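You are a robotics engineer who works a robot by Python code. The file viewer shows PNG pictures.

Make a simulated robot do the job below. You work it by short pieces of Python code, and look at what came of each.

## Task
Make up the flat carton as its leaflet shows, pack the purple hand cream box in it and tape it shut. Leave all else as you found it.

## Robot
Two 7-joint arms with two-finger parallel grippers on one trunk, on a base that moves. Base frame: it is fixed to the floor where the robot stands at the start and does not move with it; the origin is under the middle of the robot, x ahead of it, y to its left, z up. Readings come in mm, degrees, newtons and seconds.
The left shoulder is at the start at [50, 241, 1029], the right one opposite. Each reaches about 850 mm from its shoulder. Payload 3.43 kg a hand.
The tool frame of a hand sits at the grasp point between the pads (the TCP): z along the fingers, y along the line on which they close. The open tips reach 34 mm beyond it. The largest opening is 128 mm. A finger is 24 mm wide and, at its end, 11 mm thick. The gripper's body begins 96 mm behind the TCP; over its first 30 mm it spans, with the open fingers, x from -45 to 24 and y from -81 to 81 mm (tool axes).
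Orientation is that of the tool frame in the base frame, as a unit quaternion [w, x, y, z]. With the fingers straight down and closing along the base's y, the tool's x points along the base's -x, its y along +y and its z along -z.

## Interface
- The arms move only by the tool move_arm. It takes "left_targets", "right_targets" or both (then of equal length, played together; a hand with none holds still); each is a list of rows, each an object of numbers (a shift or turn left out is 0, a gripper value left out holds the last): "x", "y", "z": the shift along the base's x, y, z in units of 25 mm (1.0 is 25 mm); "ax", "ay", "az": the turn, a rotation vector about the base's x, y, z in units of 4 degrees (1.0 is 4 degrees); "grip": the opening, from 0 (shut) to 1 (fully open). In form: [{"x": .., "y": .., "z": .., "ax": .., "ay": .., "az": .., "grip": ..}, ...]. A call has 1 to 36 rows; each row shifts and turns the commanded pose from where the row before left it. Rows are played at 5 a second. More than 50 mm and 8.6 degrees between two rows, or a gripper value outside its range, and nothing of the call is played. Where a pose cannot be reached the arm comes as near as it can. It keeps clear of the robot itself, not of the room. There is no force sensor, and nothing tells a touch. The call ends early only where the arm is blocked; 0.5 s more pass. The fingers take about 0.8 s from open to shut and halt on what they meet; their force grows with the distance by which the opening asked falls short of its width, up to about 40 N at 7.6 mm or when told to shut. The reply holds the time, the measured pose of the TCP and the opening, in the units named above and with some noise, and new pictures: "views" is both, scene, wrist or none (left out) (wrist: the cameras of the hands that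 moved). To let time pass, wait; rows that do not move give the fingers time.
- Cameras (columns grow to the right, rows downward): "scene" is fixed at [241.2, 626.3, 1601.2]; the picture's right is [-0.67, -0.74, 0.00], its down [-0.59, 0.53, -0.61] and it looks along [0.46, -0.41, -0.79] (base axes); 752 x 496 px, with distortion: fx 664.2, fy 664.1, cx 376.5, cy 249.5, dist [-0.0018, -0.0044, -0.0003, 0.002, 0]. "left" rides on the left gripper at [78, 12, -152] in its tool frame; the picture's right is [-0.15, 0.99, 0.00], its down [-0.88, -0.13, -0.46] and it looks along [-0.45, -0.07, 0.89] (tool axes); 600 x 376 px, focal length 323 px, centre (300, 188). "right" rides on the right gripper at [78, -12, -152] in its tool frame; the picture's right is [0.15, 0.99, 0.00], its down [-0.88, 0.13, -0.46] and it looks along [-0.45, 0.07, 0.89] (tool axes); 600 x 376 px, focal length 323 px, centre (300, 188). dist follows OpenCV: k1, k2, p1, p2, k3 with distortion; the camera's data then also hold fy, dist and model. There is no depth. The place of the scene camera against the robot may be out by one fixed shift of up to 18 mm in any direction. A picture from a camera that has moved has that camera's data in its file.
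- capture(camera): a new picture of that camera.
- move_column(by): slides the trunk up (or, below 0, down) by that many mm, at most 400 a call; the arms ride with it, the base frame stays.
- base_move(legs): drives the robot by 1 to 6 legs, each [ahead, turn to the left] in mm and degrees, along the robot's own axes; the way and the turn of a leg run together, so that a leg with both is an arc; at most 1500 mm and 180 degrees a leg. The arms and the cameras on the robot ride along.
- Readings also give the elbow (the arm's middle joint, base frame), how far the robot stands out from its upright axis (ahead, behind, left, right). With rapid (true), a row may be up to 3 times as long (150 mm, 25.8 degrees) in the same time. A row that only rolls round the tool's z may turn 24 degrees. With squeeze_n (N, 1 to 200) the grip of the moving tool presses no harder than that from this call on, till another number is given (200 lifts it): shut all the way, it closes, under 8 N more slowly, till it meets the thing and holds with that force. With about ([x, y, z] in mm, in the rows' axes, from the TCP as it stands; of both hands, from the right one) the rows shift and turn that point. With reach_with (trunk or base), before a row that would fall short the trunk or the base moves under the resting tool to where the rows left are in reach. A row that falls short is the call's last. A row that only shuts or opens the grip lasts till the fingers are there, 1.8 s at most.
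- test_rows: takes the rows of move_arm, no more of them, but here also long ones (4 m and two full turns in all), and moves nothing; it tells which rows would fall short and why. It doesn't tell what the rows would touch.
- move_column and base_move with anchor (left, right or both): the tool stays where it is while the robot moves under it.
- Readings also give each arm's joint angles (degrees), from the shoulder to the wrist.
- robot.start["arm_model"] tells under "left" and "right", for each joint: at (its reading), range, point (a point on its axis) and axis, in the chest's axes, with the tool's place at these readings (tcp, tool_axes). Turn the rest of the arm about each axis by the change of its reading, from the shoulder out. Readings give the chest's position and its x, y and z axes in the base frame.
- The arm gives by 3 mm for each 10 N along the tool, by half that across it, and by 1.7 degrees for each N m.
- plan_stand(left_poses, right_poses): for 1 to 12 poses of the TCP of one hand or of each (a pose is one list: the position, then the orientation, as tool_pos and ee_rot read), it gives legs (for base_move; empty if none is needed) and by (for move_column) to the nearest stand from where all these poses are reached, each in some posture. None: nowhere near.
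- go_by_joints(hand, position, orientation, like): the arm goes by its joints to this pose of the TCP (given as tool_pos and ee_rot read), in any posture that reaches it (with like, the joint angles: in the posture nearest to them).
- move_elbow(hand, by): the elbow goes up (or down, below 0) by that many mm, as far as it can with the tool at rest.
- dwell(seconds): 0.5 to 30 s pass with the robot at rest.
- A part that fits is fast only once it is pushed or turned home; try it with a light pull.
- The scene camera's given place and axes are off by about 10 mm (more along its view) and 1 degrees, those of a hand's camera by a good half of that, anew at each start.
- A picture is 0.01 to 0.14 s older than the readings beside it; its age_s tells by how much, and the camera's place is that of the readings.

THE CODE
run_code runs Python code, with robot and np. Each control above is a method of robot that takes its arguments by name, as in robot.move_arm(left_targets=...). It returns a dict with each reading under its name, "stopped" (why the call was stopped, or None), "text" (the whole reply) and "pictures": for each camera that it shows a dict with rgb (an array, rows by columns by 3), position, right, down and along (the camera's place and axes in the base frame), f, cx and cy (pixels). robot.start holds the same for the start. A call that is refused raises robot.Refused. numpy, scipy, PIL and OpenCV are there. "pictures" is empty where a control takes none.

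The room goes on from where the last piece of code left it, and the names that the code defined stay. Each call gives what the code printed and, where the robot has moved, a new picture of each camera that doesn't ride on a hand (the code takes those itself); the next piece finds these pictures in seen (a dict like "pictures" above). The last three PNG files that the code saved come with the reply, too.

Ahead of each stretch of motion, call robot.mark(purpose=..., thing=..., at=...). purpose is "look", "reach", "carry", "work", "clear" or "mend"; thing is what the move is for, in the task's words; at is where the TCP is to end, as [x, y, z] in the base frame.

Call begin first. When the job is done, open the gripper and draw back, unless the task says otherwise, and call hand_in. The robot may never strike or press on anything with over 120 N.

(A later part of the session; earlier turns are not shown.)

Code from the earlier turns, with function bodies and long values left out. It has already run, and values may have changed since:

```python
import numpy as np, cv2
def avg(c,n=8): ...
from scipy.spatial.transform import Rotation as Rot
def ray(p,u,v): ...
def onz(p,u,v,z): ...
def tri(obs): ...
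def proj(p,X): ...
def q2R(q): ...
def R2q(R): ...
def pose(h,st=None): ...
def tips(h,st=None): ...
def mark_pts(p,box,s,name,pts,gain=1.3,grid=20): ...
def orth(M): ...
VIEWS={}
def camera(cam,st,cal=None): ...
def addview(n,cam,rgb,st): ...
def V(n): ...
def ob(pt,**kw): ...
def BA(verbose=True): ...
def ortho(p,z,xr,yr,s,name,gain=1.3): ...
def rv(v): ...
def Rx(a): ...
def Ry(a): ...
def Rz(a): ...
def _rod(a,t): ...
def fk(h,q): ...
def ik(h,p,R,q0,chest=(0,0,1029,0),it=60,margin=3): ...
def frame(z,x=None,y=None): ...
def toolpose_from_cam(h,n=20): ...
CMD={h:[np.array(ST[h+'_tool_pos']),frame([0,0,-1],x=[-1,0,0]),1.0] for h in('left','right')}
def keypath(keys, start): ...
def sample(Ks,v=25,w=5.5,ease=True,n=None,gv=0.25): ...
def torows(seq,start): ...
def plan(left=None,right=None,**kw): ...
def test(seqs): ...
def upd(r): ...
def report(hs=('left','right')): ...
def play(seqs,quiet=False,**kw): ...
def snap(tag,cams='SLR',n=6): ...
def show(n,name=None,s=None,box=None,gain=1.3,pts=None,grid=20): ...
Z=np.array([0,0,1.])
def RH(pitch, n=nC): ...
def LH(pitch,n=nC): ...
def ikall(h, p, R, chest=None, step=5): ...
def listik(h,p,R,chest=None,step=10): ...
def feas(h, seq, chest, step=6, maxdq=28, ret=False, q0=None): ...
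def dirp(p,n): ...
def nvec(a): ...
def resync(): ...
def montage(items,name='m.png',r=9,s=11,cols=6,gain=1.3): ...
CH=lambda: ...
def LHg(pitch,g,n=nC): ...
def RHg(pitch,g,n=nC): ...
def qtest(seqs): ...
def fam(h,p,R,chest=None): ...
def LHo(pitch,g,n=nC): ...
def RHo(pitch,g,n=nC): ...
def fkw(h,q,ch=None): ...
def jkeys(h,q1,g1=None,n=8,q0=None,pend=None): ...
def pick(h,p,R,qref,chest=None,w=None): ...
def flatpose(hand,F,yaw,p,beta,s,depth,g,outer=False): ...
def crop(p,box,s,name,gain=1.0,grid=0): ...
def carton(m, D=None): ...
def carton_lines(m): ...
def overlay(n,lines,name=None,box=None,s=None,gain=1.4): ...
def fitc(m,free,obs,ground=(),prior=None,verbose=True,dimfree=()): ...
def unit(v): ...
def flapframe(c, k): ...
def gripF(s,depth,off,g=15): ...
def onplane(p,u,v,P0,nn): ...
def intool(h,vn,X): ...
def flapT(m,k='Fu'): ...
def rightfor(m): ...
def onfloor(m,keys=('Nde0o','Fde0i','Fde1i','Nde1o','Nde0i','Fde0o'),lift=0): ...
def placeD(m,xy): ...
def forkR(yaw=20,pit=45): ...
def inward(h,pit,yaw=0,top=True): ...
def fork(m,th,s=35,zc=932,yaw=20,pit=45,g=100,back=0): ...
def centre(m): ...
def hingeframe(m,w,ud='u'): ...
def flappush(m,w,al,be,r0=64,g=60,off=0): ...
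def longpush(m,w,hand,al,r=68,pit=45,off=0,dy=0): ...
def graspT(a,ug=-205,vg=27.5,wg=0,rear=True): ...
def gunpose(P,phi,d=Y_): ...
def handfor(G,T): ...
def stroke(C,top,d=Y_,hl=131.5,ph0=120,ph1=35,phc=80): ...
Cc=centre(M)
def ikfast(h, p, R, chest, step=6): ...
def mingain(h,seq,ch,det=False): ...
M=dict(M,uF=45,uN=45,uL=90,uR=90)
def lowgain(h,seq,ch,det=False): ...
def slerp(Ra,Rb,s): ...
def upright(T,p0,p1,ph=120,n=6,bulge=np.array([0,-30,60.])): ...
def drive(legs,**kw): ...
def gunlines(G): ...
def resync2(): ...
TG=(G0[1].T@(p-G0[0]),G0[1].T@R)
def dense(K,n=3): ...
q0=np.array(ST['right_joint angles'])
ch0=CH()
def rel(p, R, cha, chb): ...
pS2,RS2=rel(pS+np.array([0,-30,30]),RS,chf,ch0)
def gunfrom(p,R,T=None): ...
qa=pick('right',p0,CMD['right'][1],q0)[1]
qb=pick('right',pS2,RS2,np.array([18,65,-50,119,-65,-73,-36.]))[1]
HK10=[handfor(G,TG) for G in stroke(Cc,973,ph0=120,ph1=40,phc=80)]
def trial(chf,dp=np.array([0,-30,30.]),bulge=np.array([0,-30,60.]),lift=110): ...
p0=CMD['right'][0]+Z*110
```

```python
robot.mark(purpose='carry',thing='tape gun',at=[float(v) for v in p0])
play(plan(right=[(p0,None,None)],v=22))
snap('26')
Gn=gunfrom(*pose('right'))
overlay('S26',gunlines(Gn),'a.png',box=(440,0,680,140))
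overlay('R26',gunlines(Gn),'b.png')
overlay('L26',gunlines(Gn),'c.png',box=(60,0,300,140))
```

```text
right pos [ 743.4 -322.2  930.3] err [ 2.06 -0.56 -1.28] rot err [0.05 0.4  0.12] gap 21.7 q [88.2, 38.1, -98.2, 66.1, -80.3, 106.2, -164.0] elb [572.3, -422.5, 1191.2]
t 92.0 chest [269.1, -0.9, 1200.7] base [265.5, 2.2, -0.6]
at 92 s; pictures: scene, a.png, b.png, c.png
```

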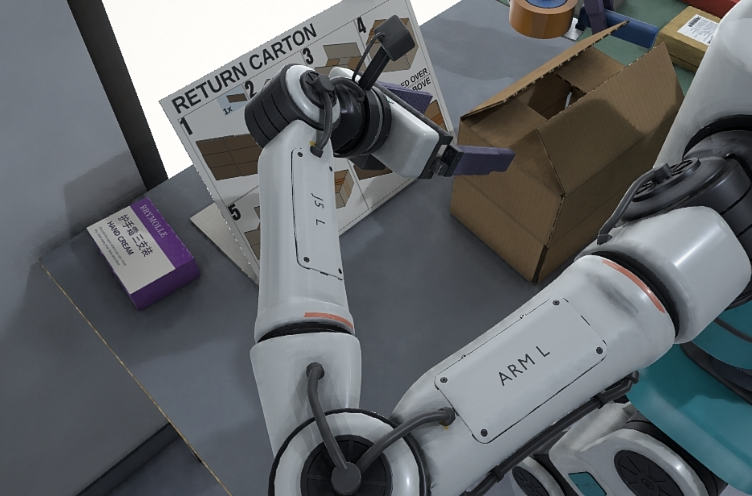

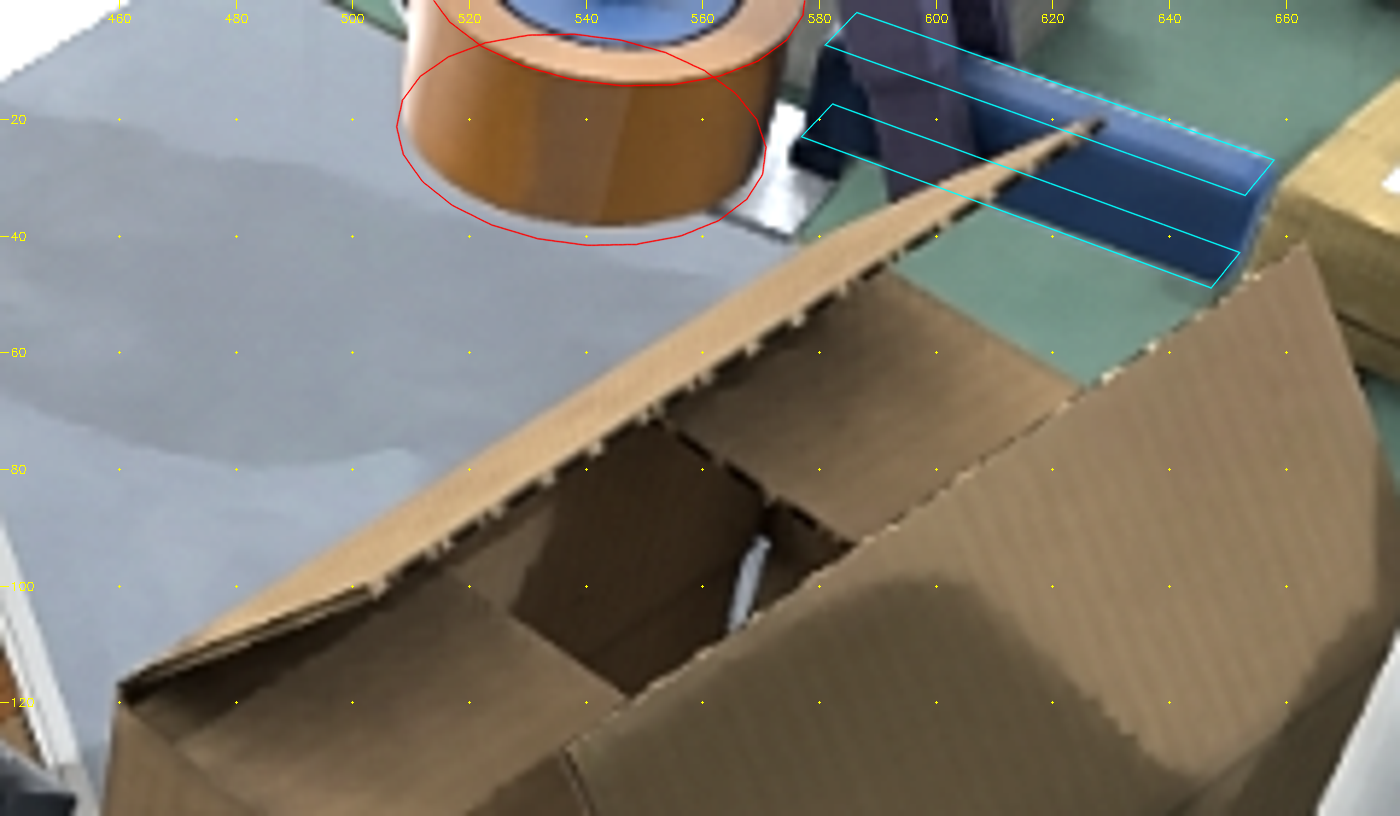

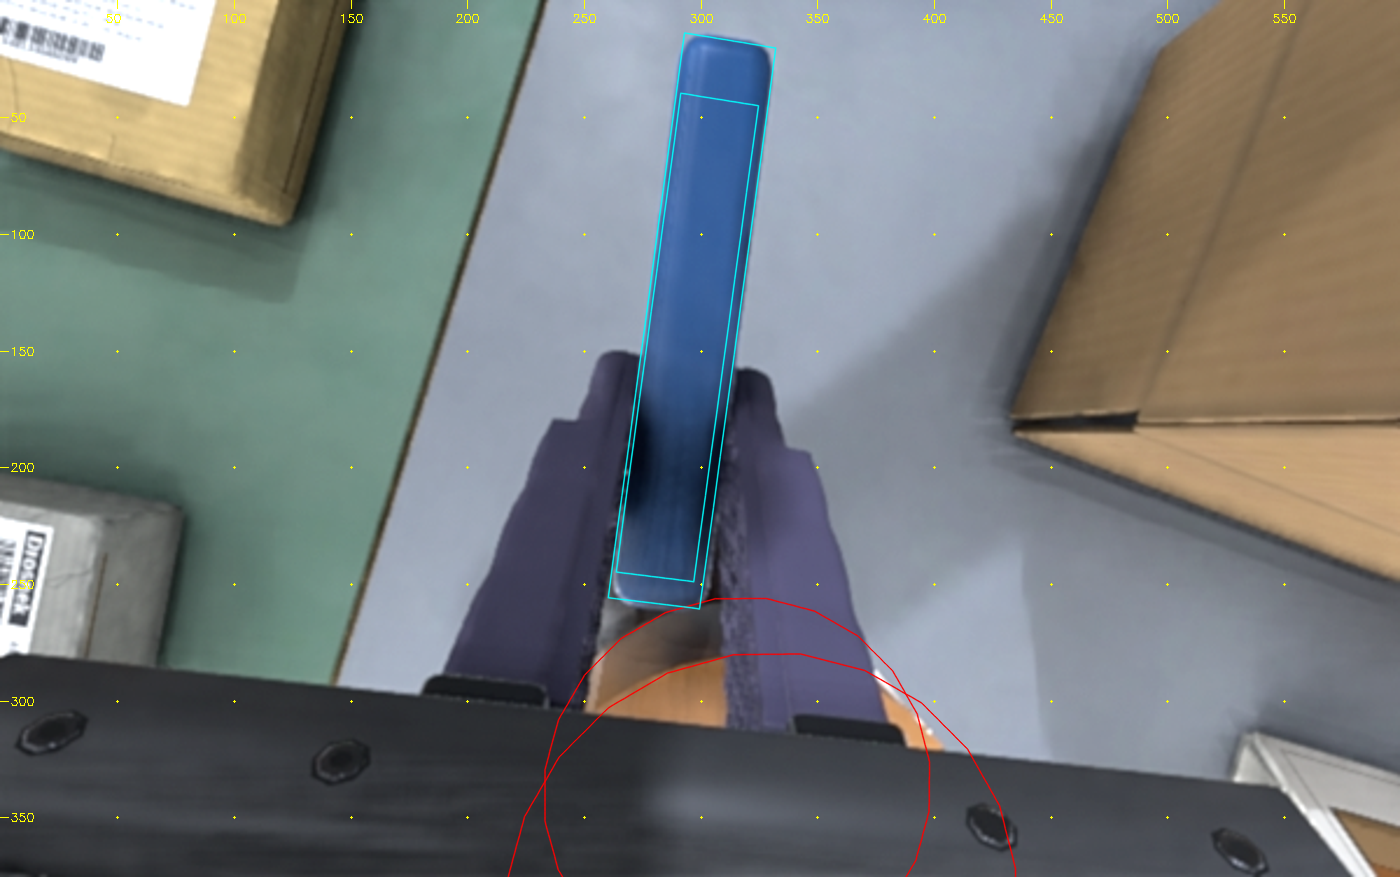

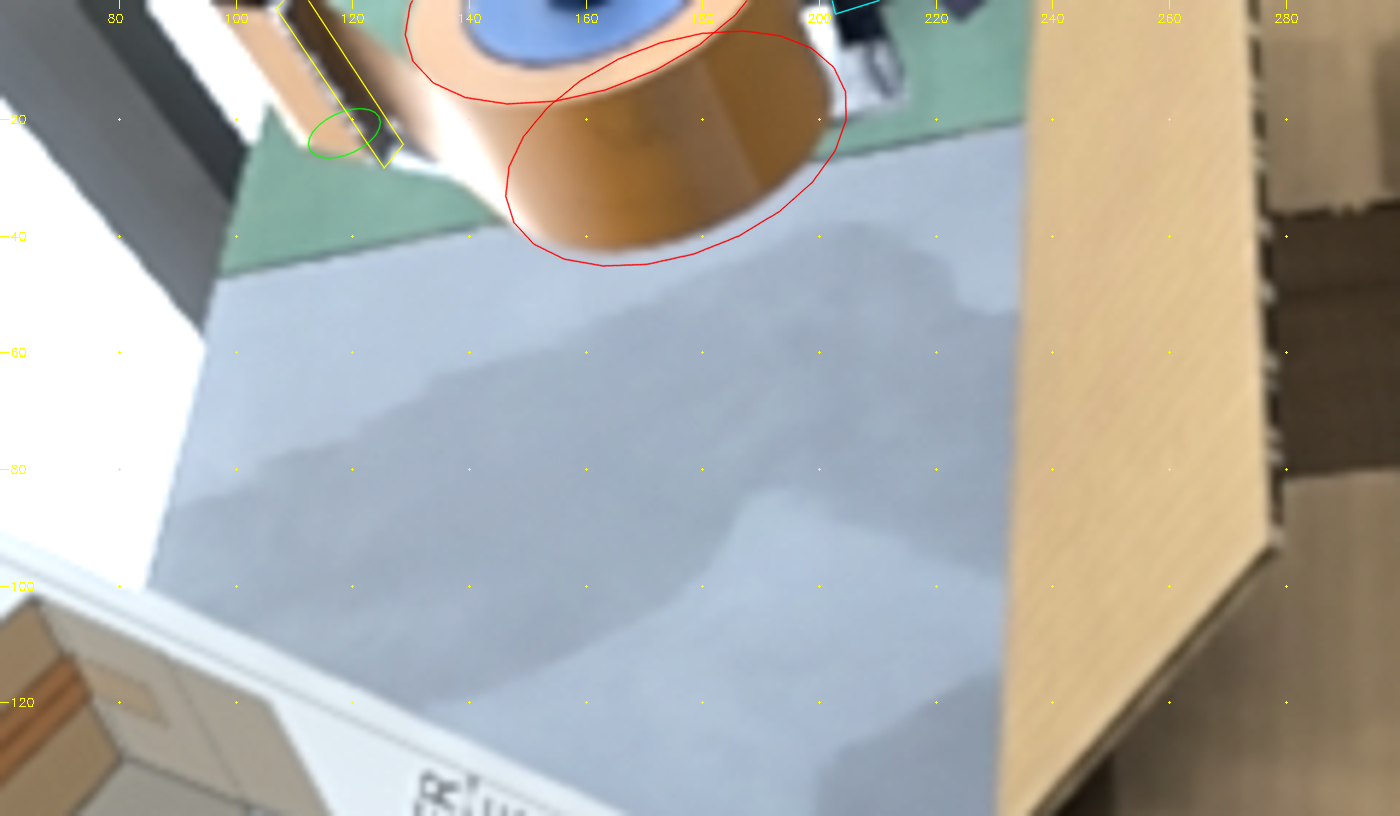

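```python
ch0=np.array([269.5,0,1200,-0.4]); chf=np.array([30,0,1200,5.])
pS2,RS2=rel(HK10[0][0]+np.array([0,-30,30.]),HK10[0][1],chf,ch0)
K=upright(TG,CMD['right'][0],pS2,120,n=8,bulge=np.array([0,-30,60.]))
# blend the 5 degree heading difference in
K=[(k[0],Rz(-5.4*(i+1)/8)@k[1],None) for i,k in enumerate(K)]
print(np.degrees(Rot.from_matrix(K[-1][1]@RS2.T).as_rotvec()))
sq=plan(right=K,v=25,w=7)
for p,R,g in sq['right'][::3]:
    G=gunfrom(p,R); print(p.round(),'roller',G[0].round(),'roll',(G[0]+G[1]@[-105,58,0]).round(),'butt',(G[0]+G[1]@[-290,26,0]).round(),'cam',(p+R@[107,-12,-152]).round(),'wr',(p-236*R[:,2]).round())
test(sq)
```

```text
[0. 0. 0.]
[ 742. -324.  935.] roller [ 938. -319.  923.] roll [ 825. -279.  922.] butt [ 648. -340.  919.] cam [ 712. -341. 1118.] wr [ 840. -307. 1149.]
[ 745. -338.  963.] roller [ 934. -392.  974.] roll [ 839. -320.  962.] butt [ 653. -325.  936.] cam [ 689. -347. 1141.] wr [ 818. -353. 1187.]
[ 749. -353.  993.] roller [ 907. -467. 1021.] roll [ 843. -367. 1003.] butt [ 670. -310.  956.] cam [ 669. -351. 1161.] wr [ 781. -401. 1222.]
[ 752. -368. 1020.] roller [ 863. -528. 1052.] roll [ 835. -411. 1040.] butt [ 697. -299.  980.] cam [ 654. -353. 1177.] wr [ 735. -440. 1244.]
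[ 756. -380. 1045.] roller [ 810. -569. 1062.] roll [ 819. -449. 1066.] butt [ 729. -294. 1011.] cam [ 643. -357. 1190.] wr [ 685. -472. 1250.]
[ 760. -391. 1065.] roller [ 760. -588. 1050.] roll [ 799. -478. 1079.] butt [ 762. -297. 1047.] cam [ 635. -360. 1200.] wr [ 636. -491. 1240.]
[ 763. -400. 1082.] roller [ 720. -583. 1023.] roll [ 778. -495. 1080.] butt [ 791. -308. 1085.] cam [ 629. -363. 1205.] wr [ 593. -494. 1215.]
[ 767. -407. 1094.] roller [ 699. -557.  986.] roll [ 763. -500. 1070.] butt [ 811. -327. 1125.] cam [ 624. -369. 1207.] wr [ 561. -487. 1178.]
[ 771. -412. 1102.] roller [ 699. -512.  949.] roll [ 756. -492. 1053.] butt [ 821. -352. 1159.] cam [ 618. -376. 1203.] wr [ 544. -468. 1135.]
[ 774. -415. 1107.] roller [ 717. -456.  923.] roll [ 758. -475. 1034.] butt [ 822. -382. 1185.] cam [ 613. -382. 1194.] wr [ 540. -438. 1093.]
[ 778. -416. 1109.] roller [ 750. -394.  915.] roll [ 770. -450. 1020.] butt [ 814. -414. 1198.] cam [ 607. -391. 1179.] wr [ 548. -405. 1056.]
[ 782. -417. 1109.] roller [ 786. -334.  930.] roll [ 787. -421. 1013.] butt [ 803. -445. 1199.] cam [ 603. -400. 1157.] wr [ 564. -371. 1030.]
[ 784. -417. 1108.] roller [ 810. -298.  953.] roll [ 801. -400. 1015.] butt [ 794. -465. 1191.] cam [ 601. -404. 1139.] wr [ 578. -347. 1018.]
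TEST 37 rows: every row is in reach
at 92 s; pictures: scene
```

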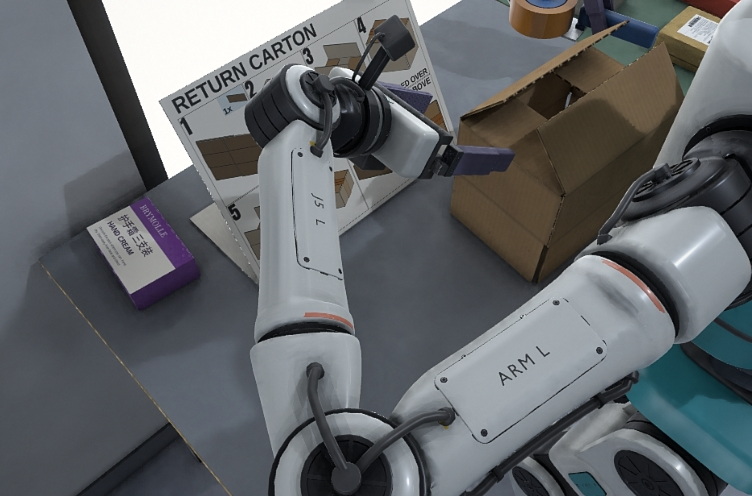

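```python
show('R25','a.png',box=(0,0,200,130),gain=1.6)
show('R26','b.png',box=(0,0,200,130),gain=1.3)
show('S26','c.png',box=(620,0,752,90),gain=1.3)
print(sorted(VIEWS.keys()))
```

```text
['L0', 'L1', 'L10', 'L11', 'L12', 'L13', 'L14', 'L15', 'L16', 'L17', 'L18', 'L19', 'L2', 'L20', 'L21', 'L22', 'L23', 'L24', 'L25', 'L26', 'L3', 'L4', 'L5', 'L6', 'L7', 'L8', 'L9', 'R0', 'R1', 'R10', 'R11', 'R12', 'R13', 'R14', 'R15', 'R16', 'R17', 'R18', 'R19', 'R2', 'R20', 'R21', 'R22', 'R23', 'R24', 'R25', 'R26', 'R3', 'R4', 'R5', 'R6', 'R7', 'R8', 'R9', 'S0', 'S1', 'S10', 'S11', 'S12', 'S13', 'S14', 'S15', 'S16', 'S17', 'S18', 'S19', 'S2', 'S20', 'S21', 'S22', 'S23', 'S24', 'S25', 'S26', 'S3', 'S4', 'S5', 'S6', 'S7', 'S8', 'S9']
at 92 s; pictures: a.png, b.png, c.png
```

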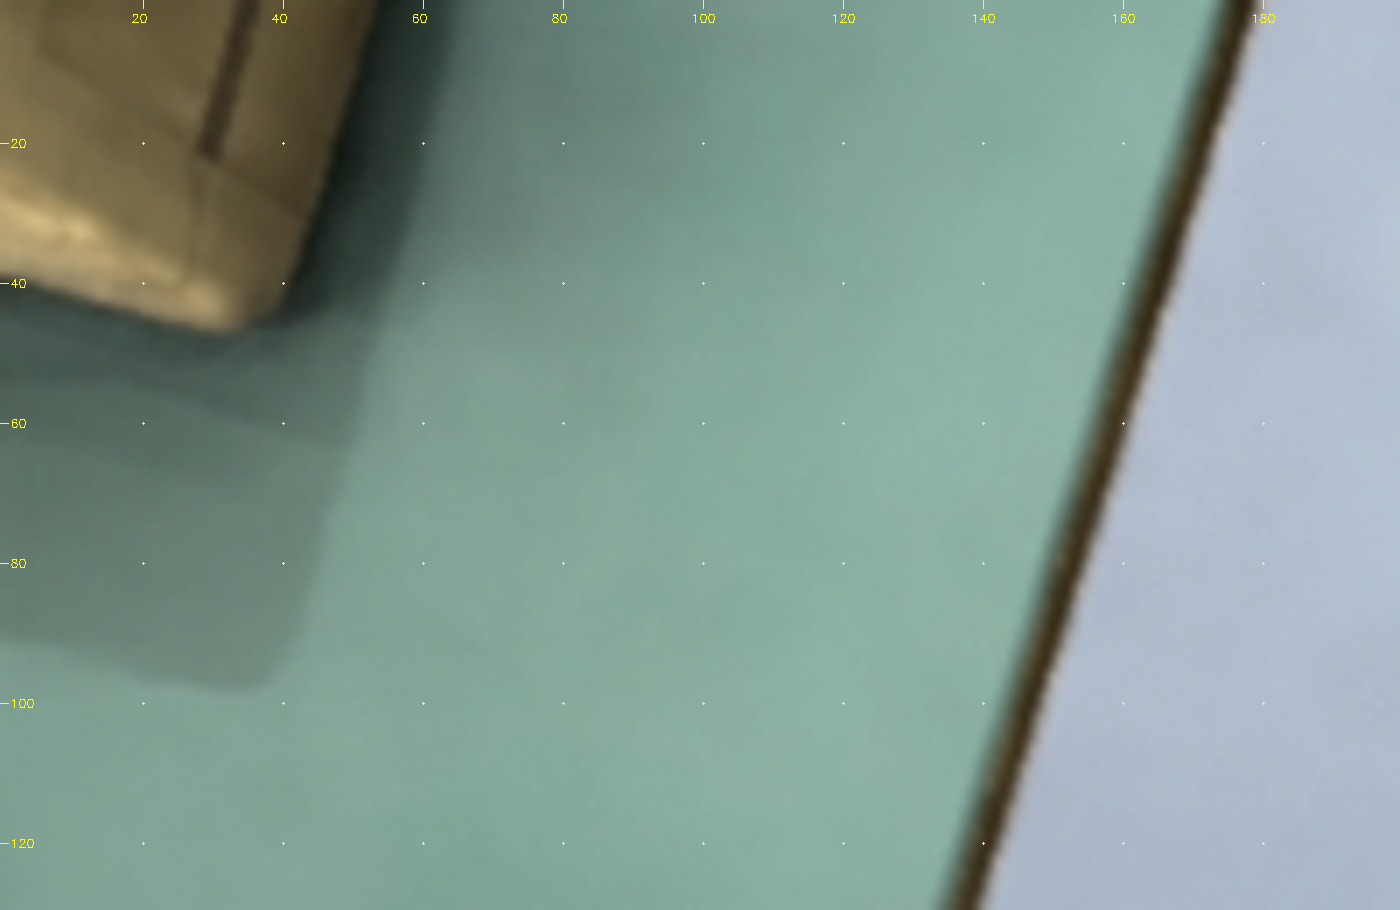

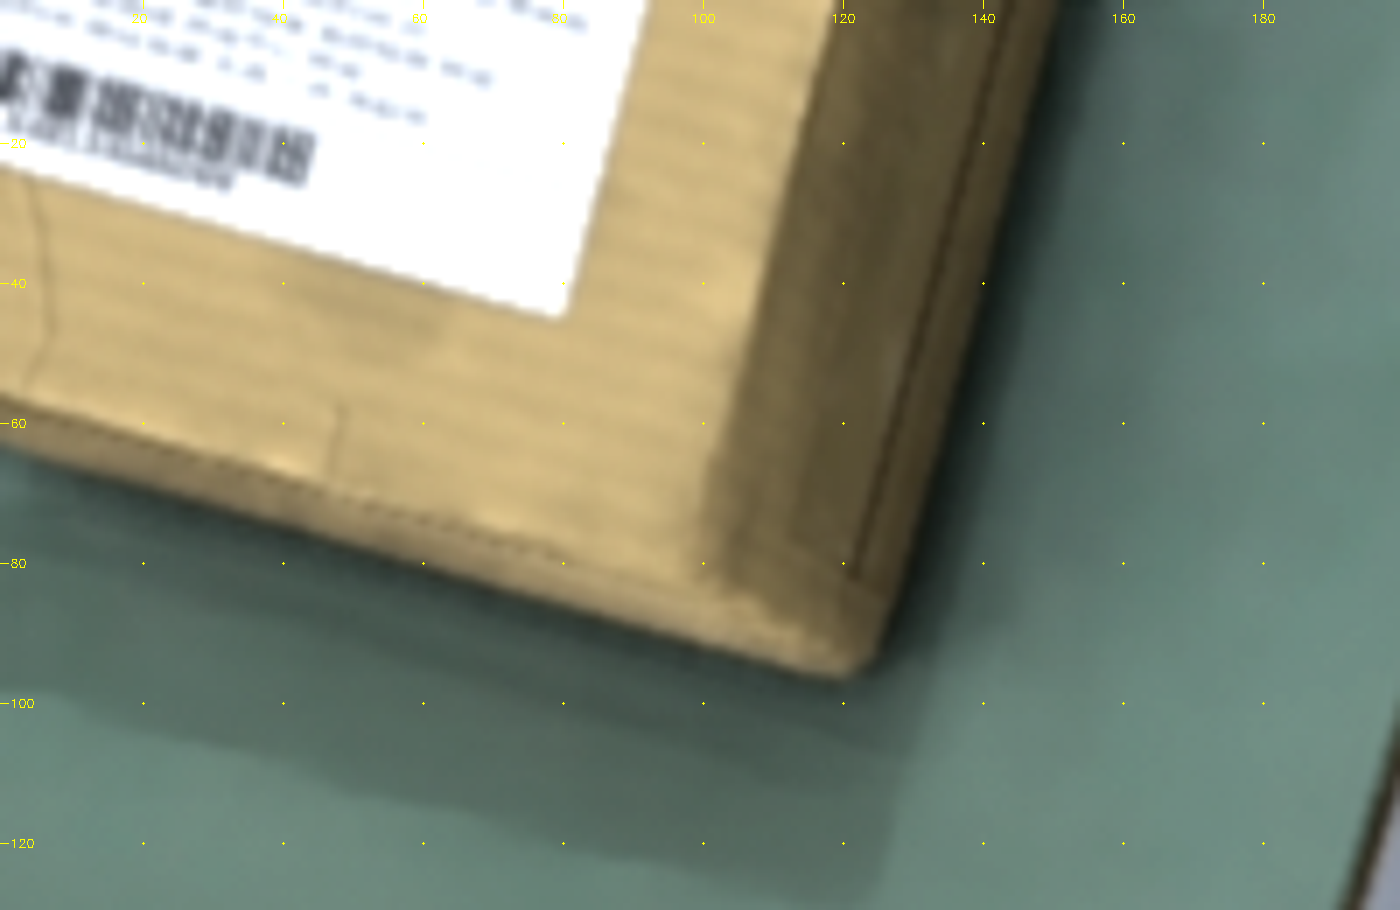

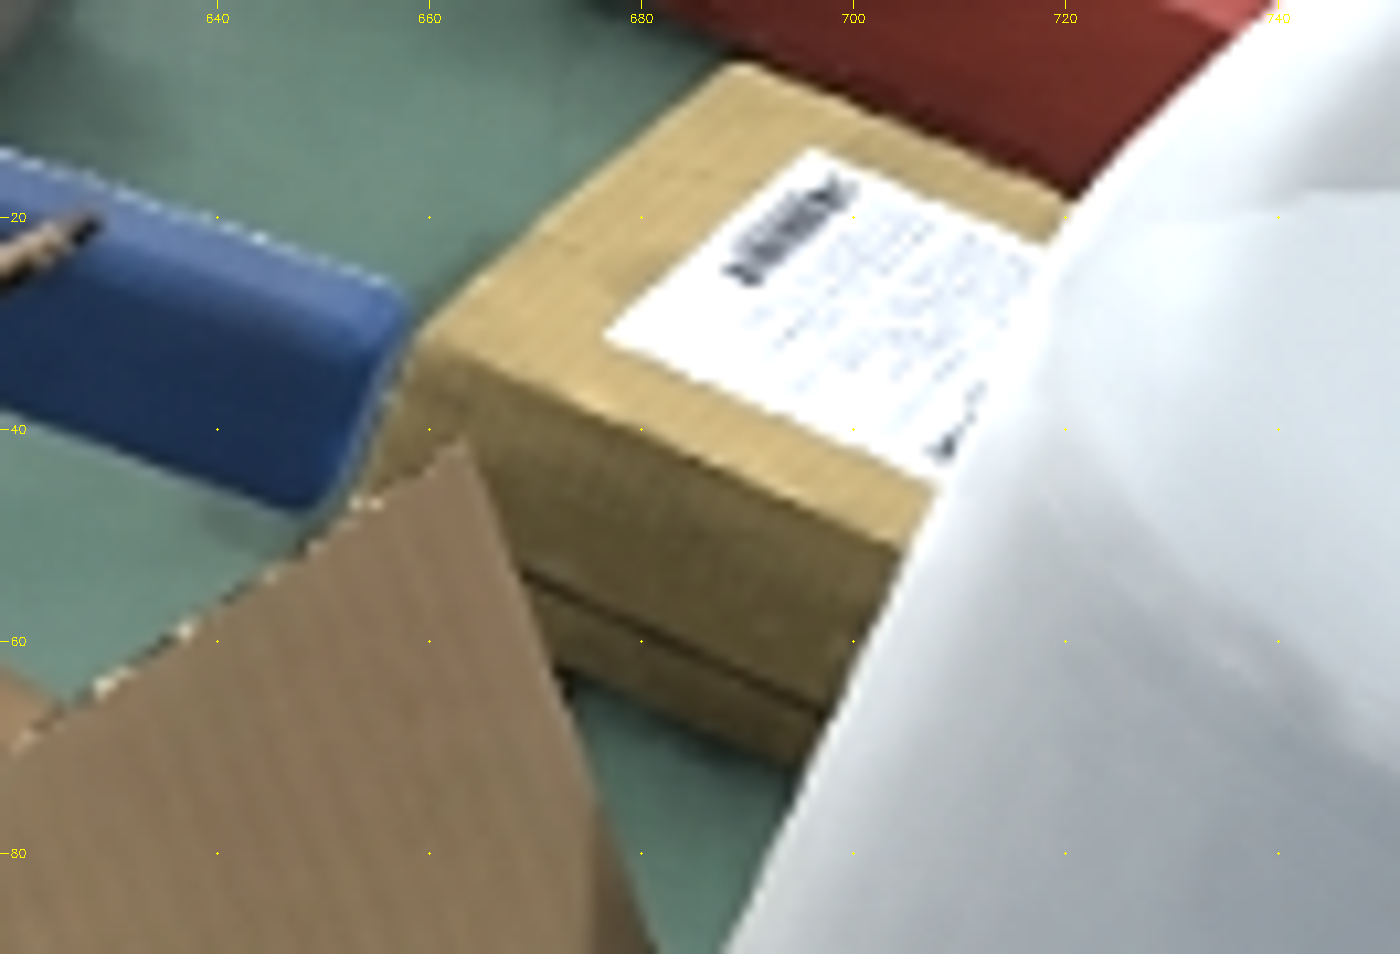

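```python
print(tri([(V('R26'),80,44.5),(V('S26'),676,31)]))
print(onz(V('S26'),684,2,781), onz(V('S26'),731,1,860))
```

```text
(array([ 684.08, -516.22,  830.57]), [0.5, 0.5])
[ 757.86 -692.09  781.  ] [ 650.46 -629.72  860.  ]
at 92 s; pictures: none, as the robot has not moved
```

```python
sq=plan(right=K,v=25,w=7.3); print(len(sq['right']))
robot.mark(purpose='carry',thing='tape gun',at=[float(v) for v in pS2])
play(sq)
snap('27')
Gn=gunfrom(*pose('right'))
overlay('S27',gunlines(Gn),'a.png',box=(440,0,752,200))
overlay('R27',gunlines(Gn),'b.png')
```

```text
36
right pos [ 787.9 -416.1 1107. ] err [ 3.53  0.54 -0.91] rot err [-0.14  0.37  0.14] gap 21.7 q [43.4, 76.6, -76.9, 120.9, -56.7, -78.2, -28.6] elb [379.4, -542.3, 1136.1]
t 100.3 chest [269.0, -1.0, 1200.6] base [265.5, 2.2, -0.6]
at 100 s; pictures: scene, a.png, b.png
```

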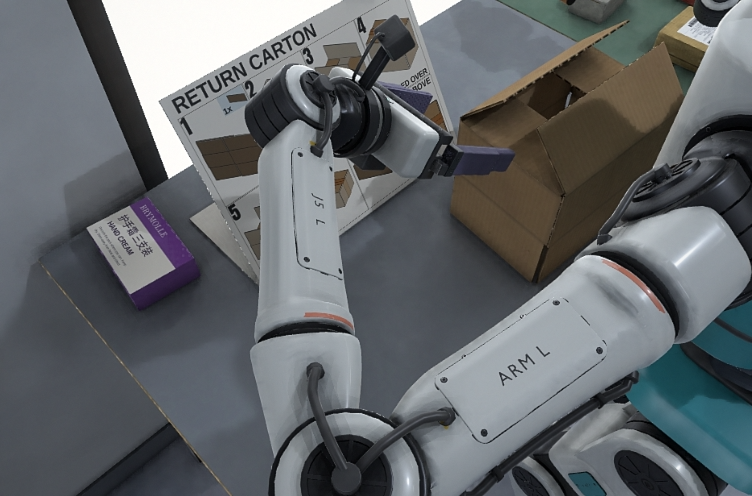

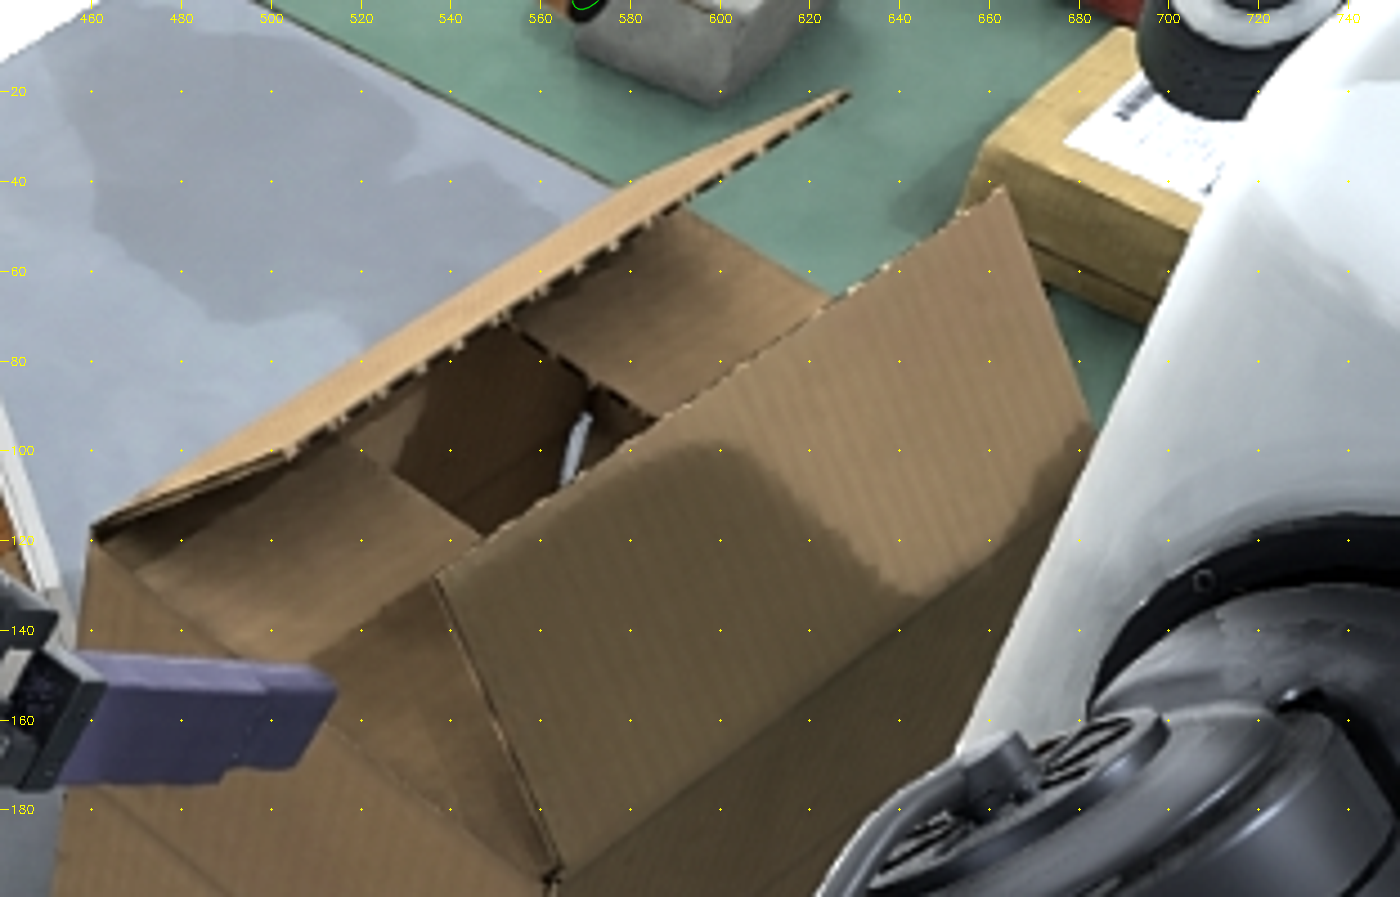

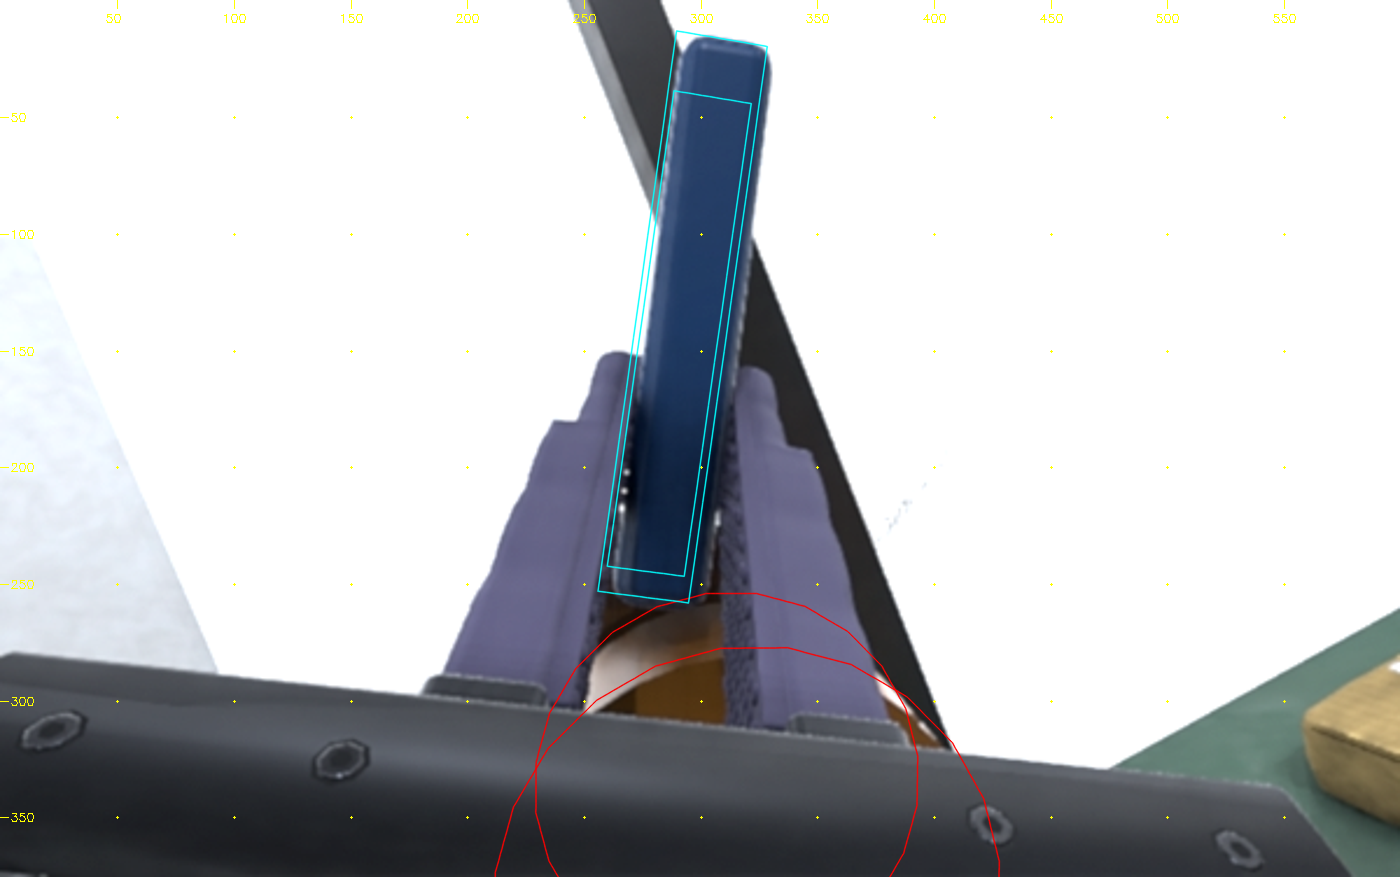

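```python
robot.mark(purpose='carry',thing='tape gun',at=[582.,-376.,1108.])
drive([[-236,5.6]],anchor='left')
resync2()
snap('28')
Gn=gunfrom(CMD['right'][0],CMD['right'][1]); print(Gn)
overlay('S28',gunlines(Gn)+carton_lines(M),'a.png',box=(440,0,752,280))
overlay('L28',gunlines(Gn)+carton_lines(M),'b.png')
```

```text
stopped: None base [33.3, -12.1, 5.3]
left pos [ 604.8  199.2 1083.8] err [-0.23  1.93  0.26] rot err [0.25 0.19 0.16] gap 115.1 q [74.4, 29.6, -45.0, 50.9, -70.3, 96.8, -72.4] elb [315.4, 399.0, 1138.1]
right pos [ 588.7 -374.4 1107.6] err [-3.78  0.98 -0.31] rot err [ 0.14  0.26 -0.12] gap 21.7 q [43.2, 76.3, -76.6, 120.8, -56.8, -78.4, -28.3] elb [199.0, -535.6, 1136.4]
t 105.6 chest [33.2, -10.1, 1200.5] base [33.3, -12.1, 5.3]
(array([ 602.04, -252.92,  952.05]), array([[-0.01,  0.  , -1.  ],
       [ 0.5 , -0.86, -0.01],
       [-0.86, -0.5 ,  0.  ]]))
at 106 s; pictures: scene, a.png, b.png
```

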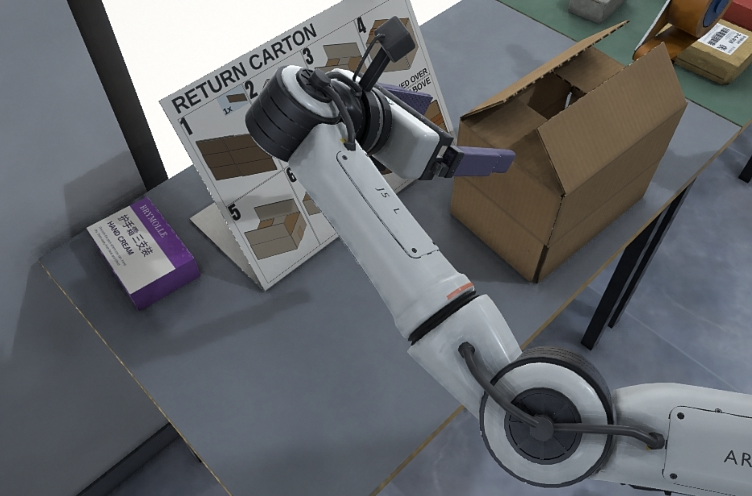

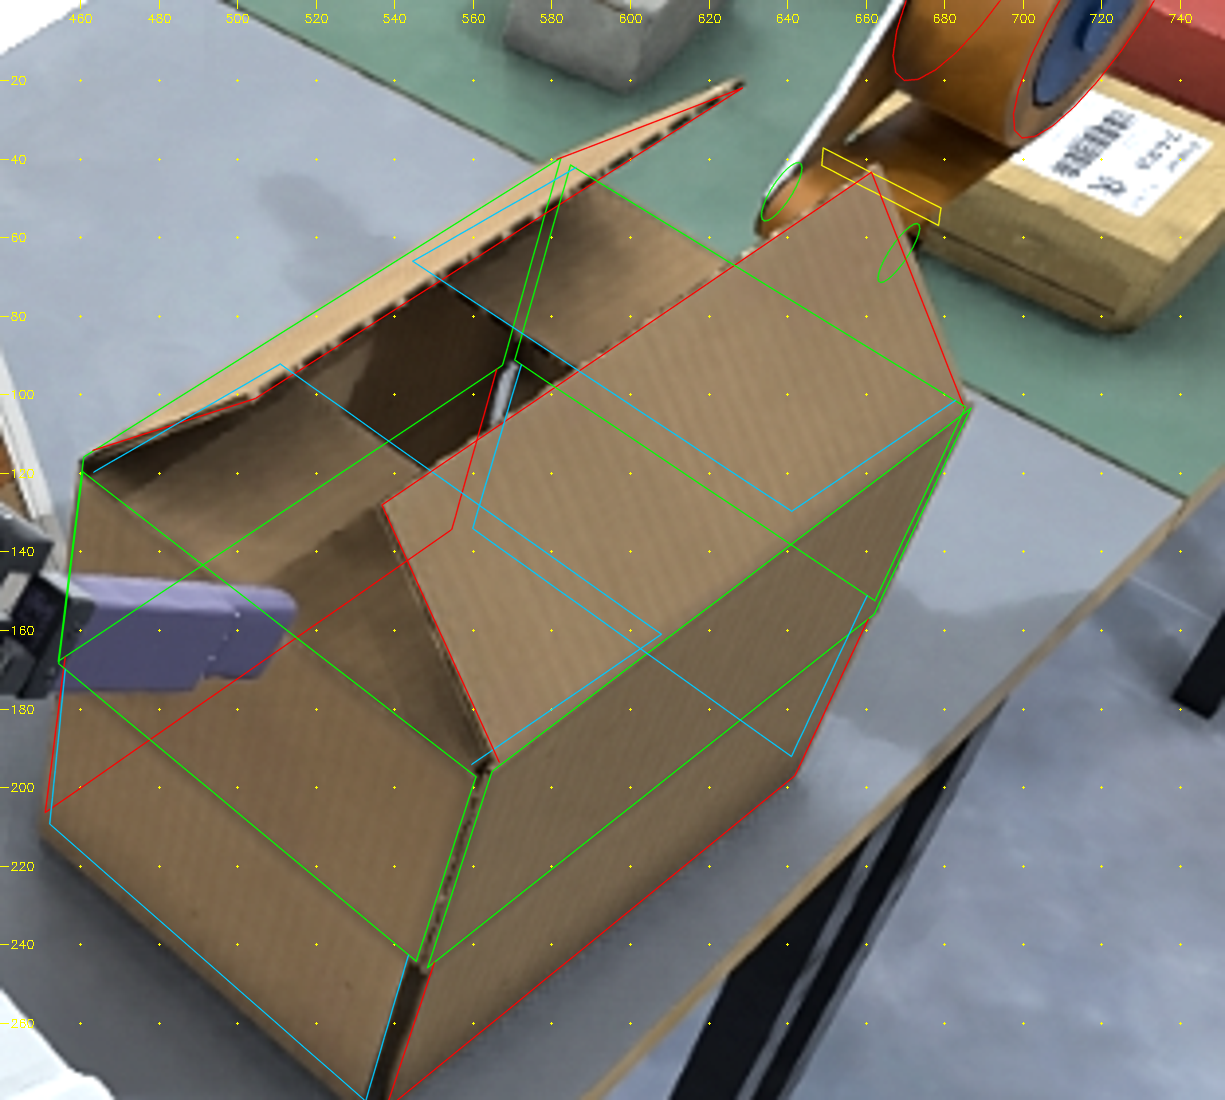

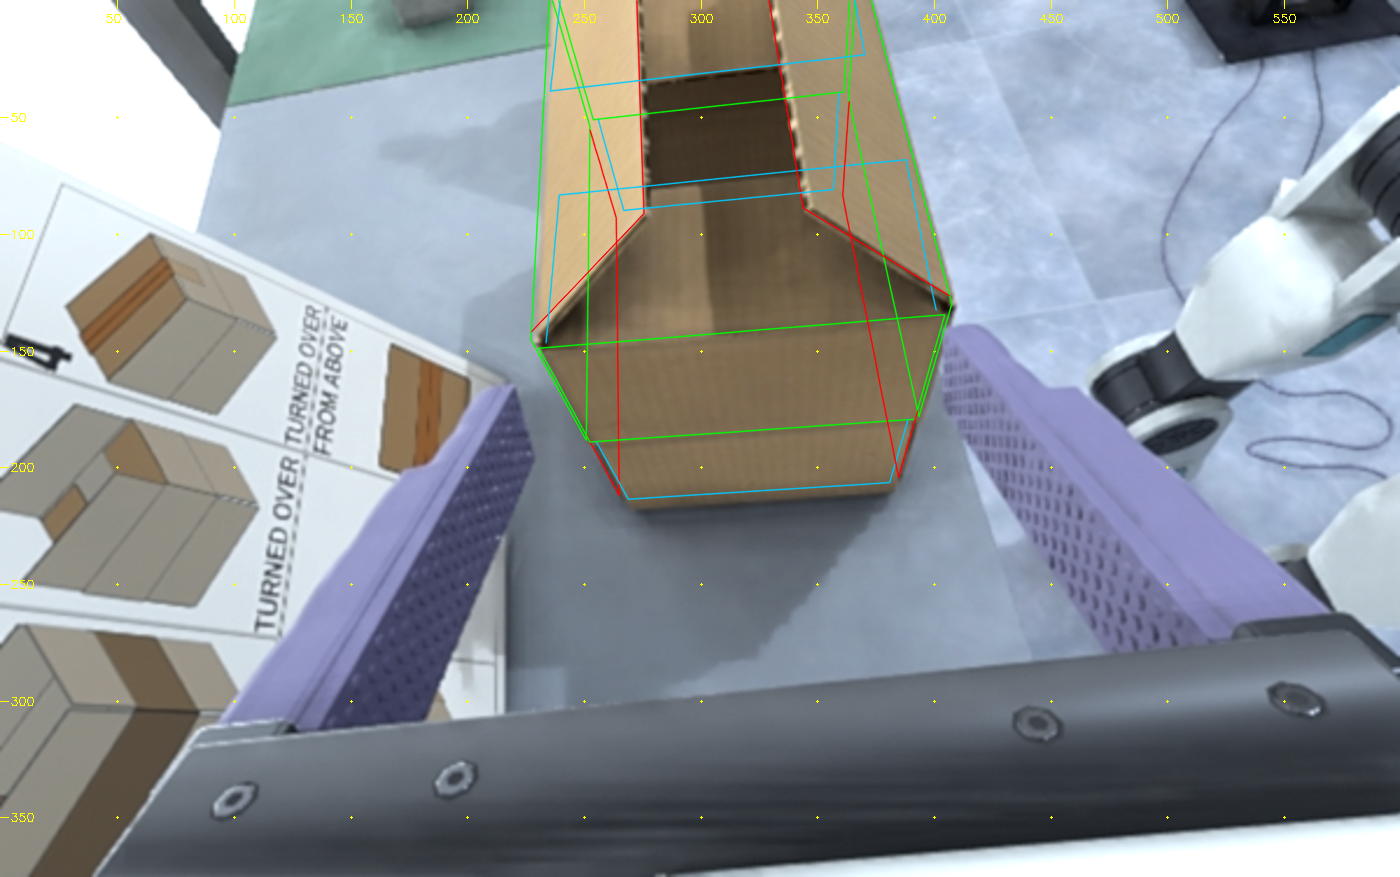

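```python
show('S28','a.png',box=(620,0,740,90),gain=1.6)
print(M)
c=carton(M); print({k:v.round(1) for k,v in c.items() if k[1]=='u' and k.endswith('o')})
```

```text
{'x': np.float64(688.5637014796855), 'y': np.float64(73.37858772519061), 'z': 920.5, 'rx': np.float64(-0.042289277610368166), 'ry': np.float64(-0.07573084526234627), 'rz': np.float64(-1.2613490298496393), 'th': np.float64(87.67465769017026), 'uF': 45, 'uL': 90, 'uN': 45, 'uR': 90, 'dF': 0, 'dL': np.float64(1.5898703745744511), 'dN': 0, 'dR': np.float64(0.6744636950535171)}
{'Fuh0o': array([ 685.9, -183.1,  970.7]), 'Fue0o': array([ 622.5, -178. , 1034.6]), 'Fur0o': array([ 685.5, -179.5,  971.8]), 'Fuh1o': array([691.5,  73.4, 970.5]), 'Fue1o': array([ 628. ,   71.2, 1034.4]), 'Fur1o': array([691. ,  69.8, 971.6]), 'Luh0o': array([688.7,  76.4, 967.5]), 'Lue0o': array([679.4, -14.7, 969.1]), 'Lur0o': array([685. ,  75.1, 969. ]), 'Luh1o': array([510. ,  87.6, 967.3]), 'Lue1o': array([507.9,  -3.9, 968.8]), 'Lur1o': array([513.5,  85.9, 968.8]), 'Nuh0o': array([506.8,  84.7, 970.3]), 'Nue0o': array([ 570. ,   79.7, 1034.3]), 'Nur0o': array([507.2,  81.1, 971.3]), 'Nuh1o': array([ 501.2, -171.8,  970.4]), 'Nue1o': array([ 564.6, -169.5, 1034.5]), 'Nur1o': array([ 501.7, -168.2,  971.5]), 'Ruh0o': array([ 504. , -174.8,  967.4]), 'Rue0o': array([513.3, -83.7, 968.9]), 'Rur0o': array([ 507.7, -173.5,  969. ]), 'Ruh1o': array([ 682.7, -186. ,  967.7]), 'Rue1o': array([684.8, -94.5, 969.1]), 'Rur1o': array([ 679.2, -184.3,  969.2])}
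at 106 s; pictures: a.png
```

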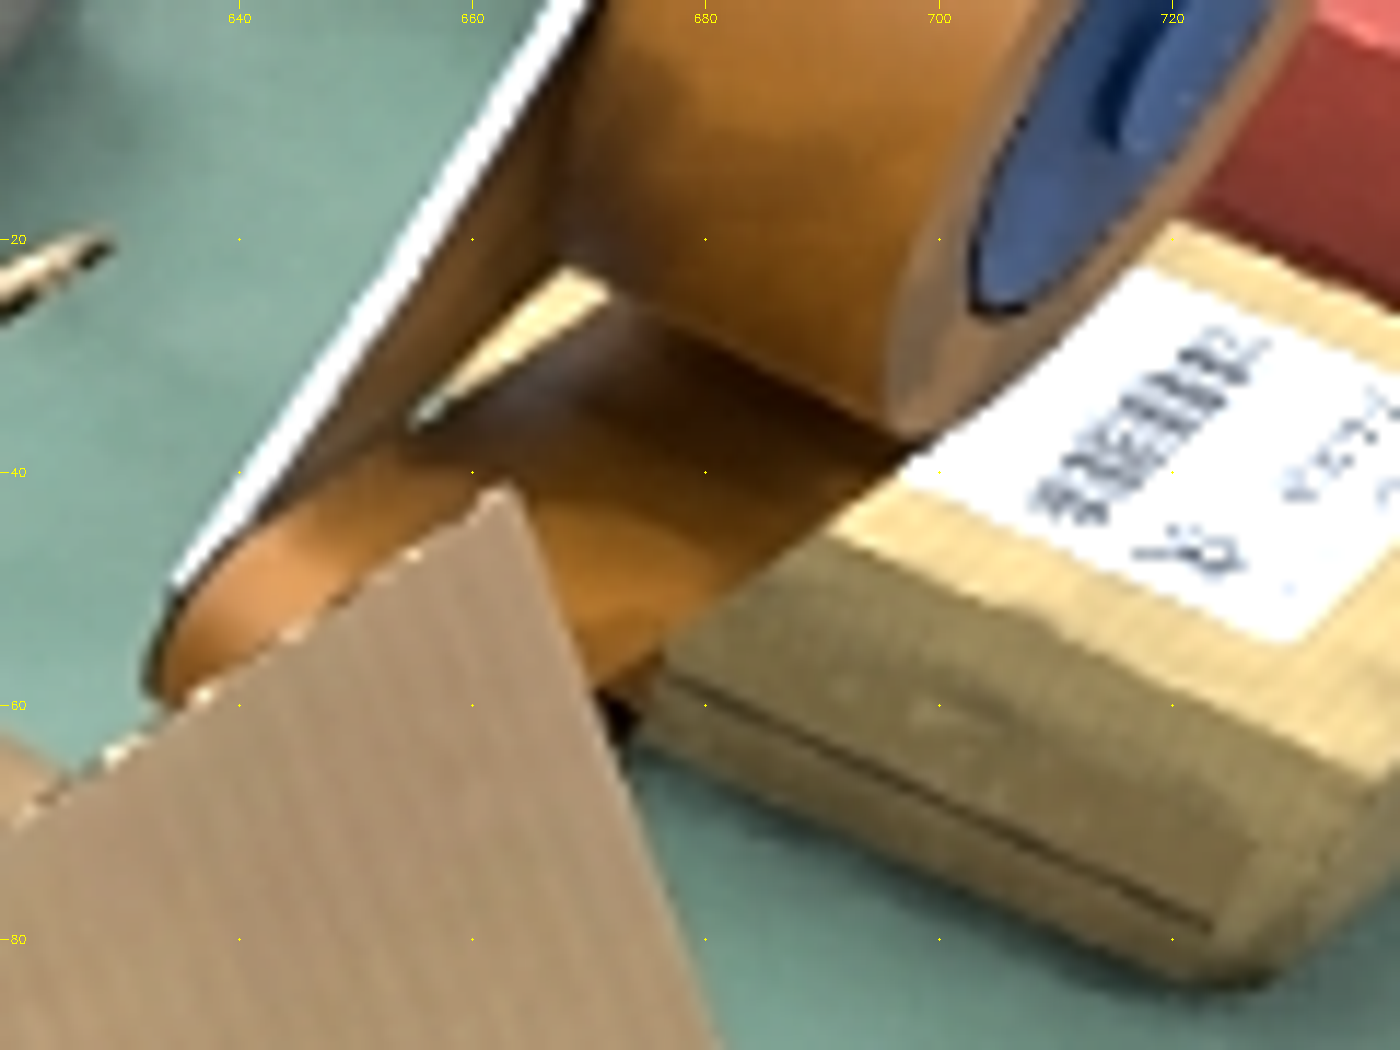

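```python
show('L28','a.png',box=(0,70,240,330),gain=1.0)
show('S0','b.png',box=(150,0,470,300),gain=1.1)
show('L23','c.png',gain=1.0)
```

```text
at 106 s; pictures: a.png, b.png, c.png
```

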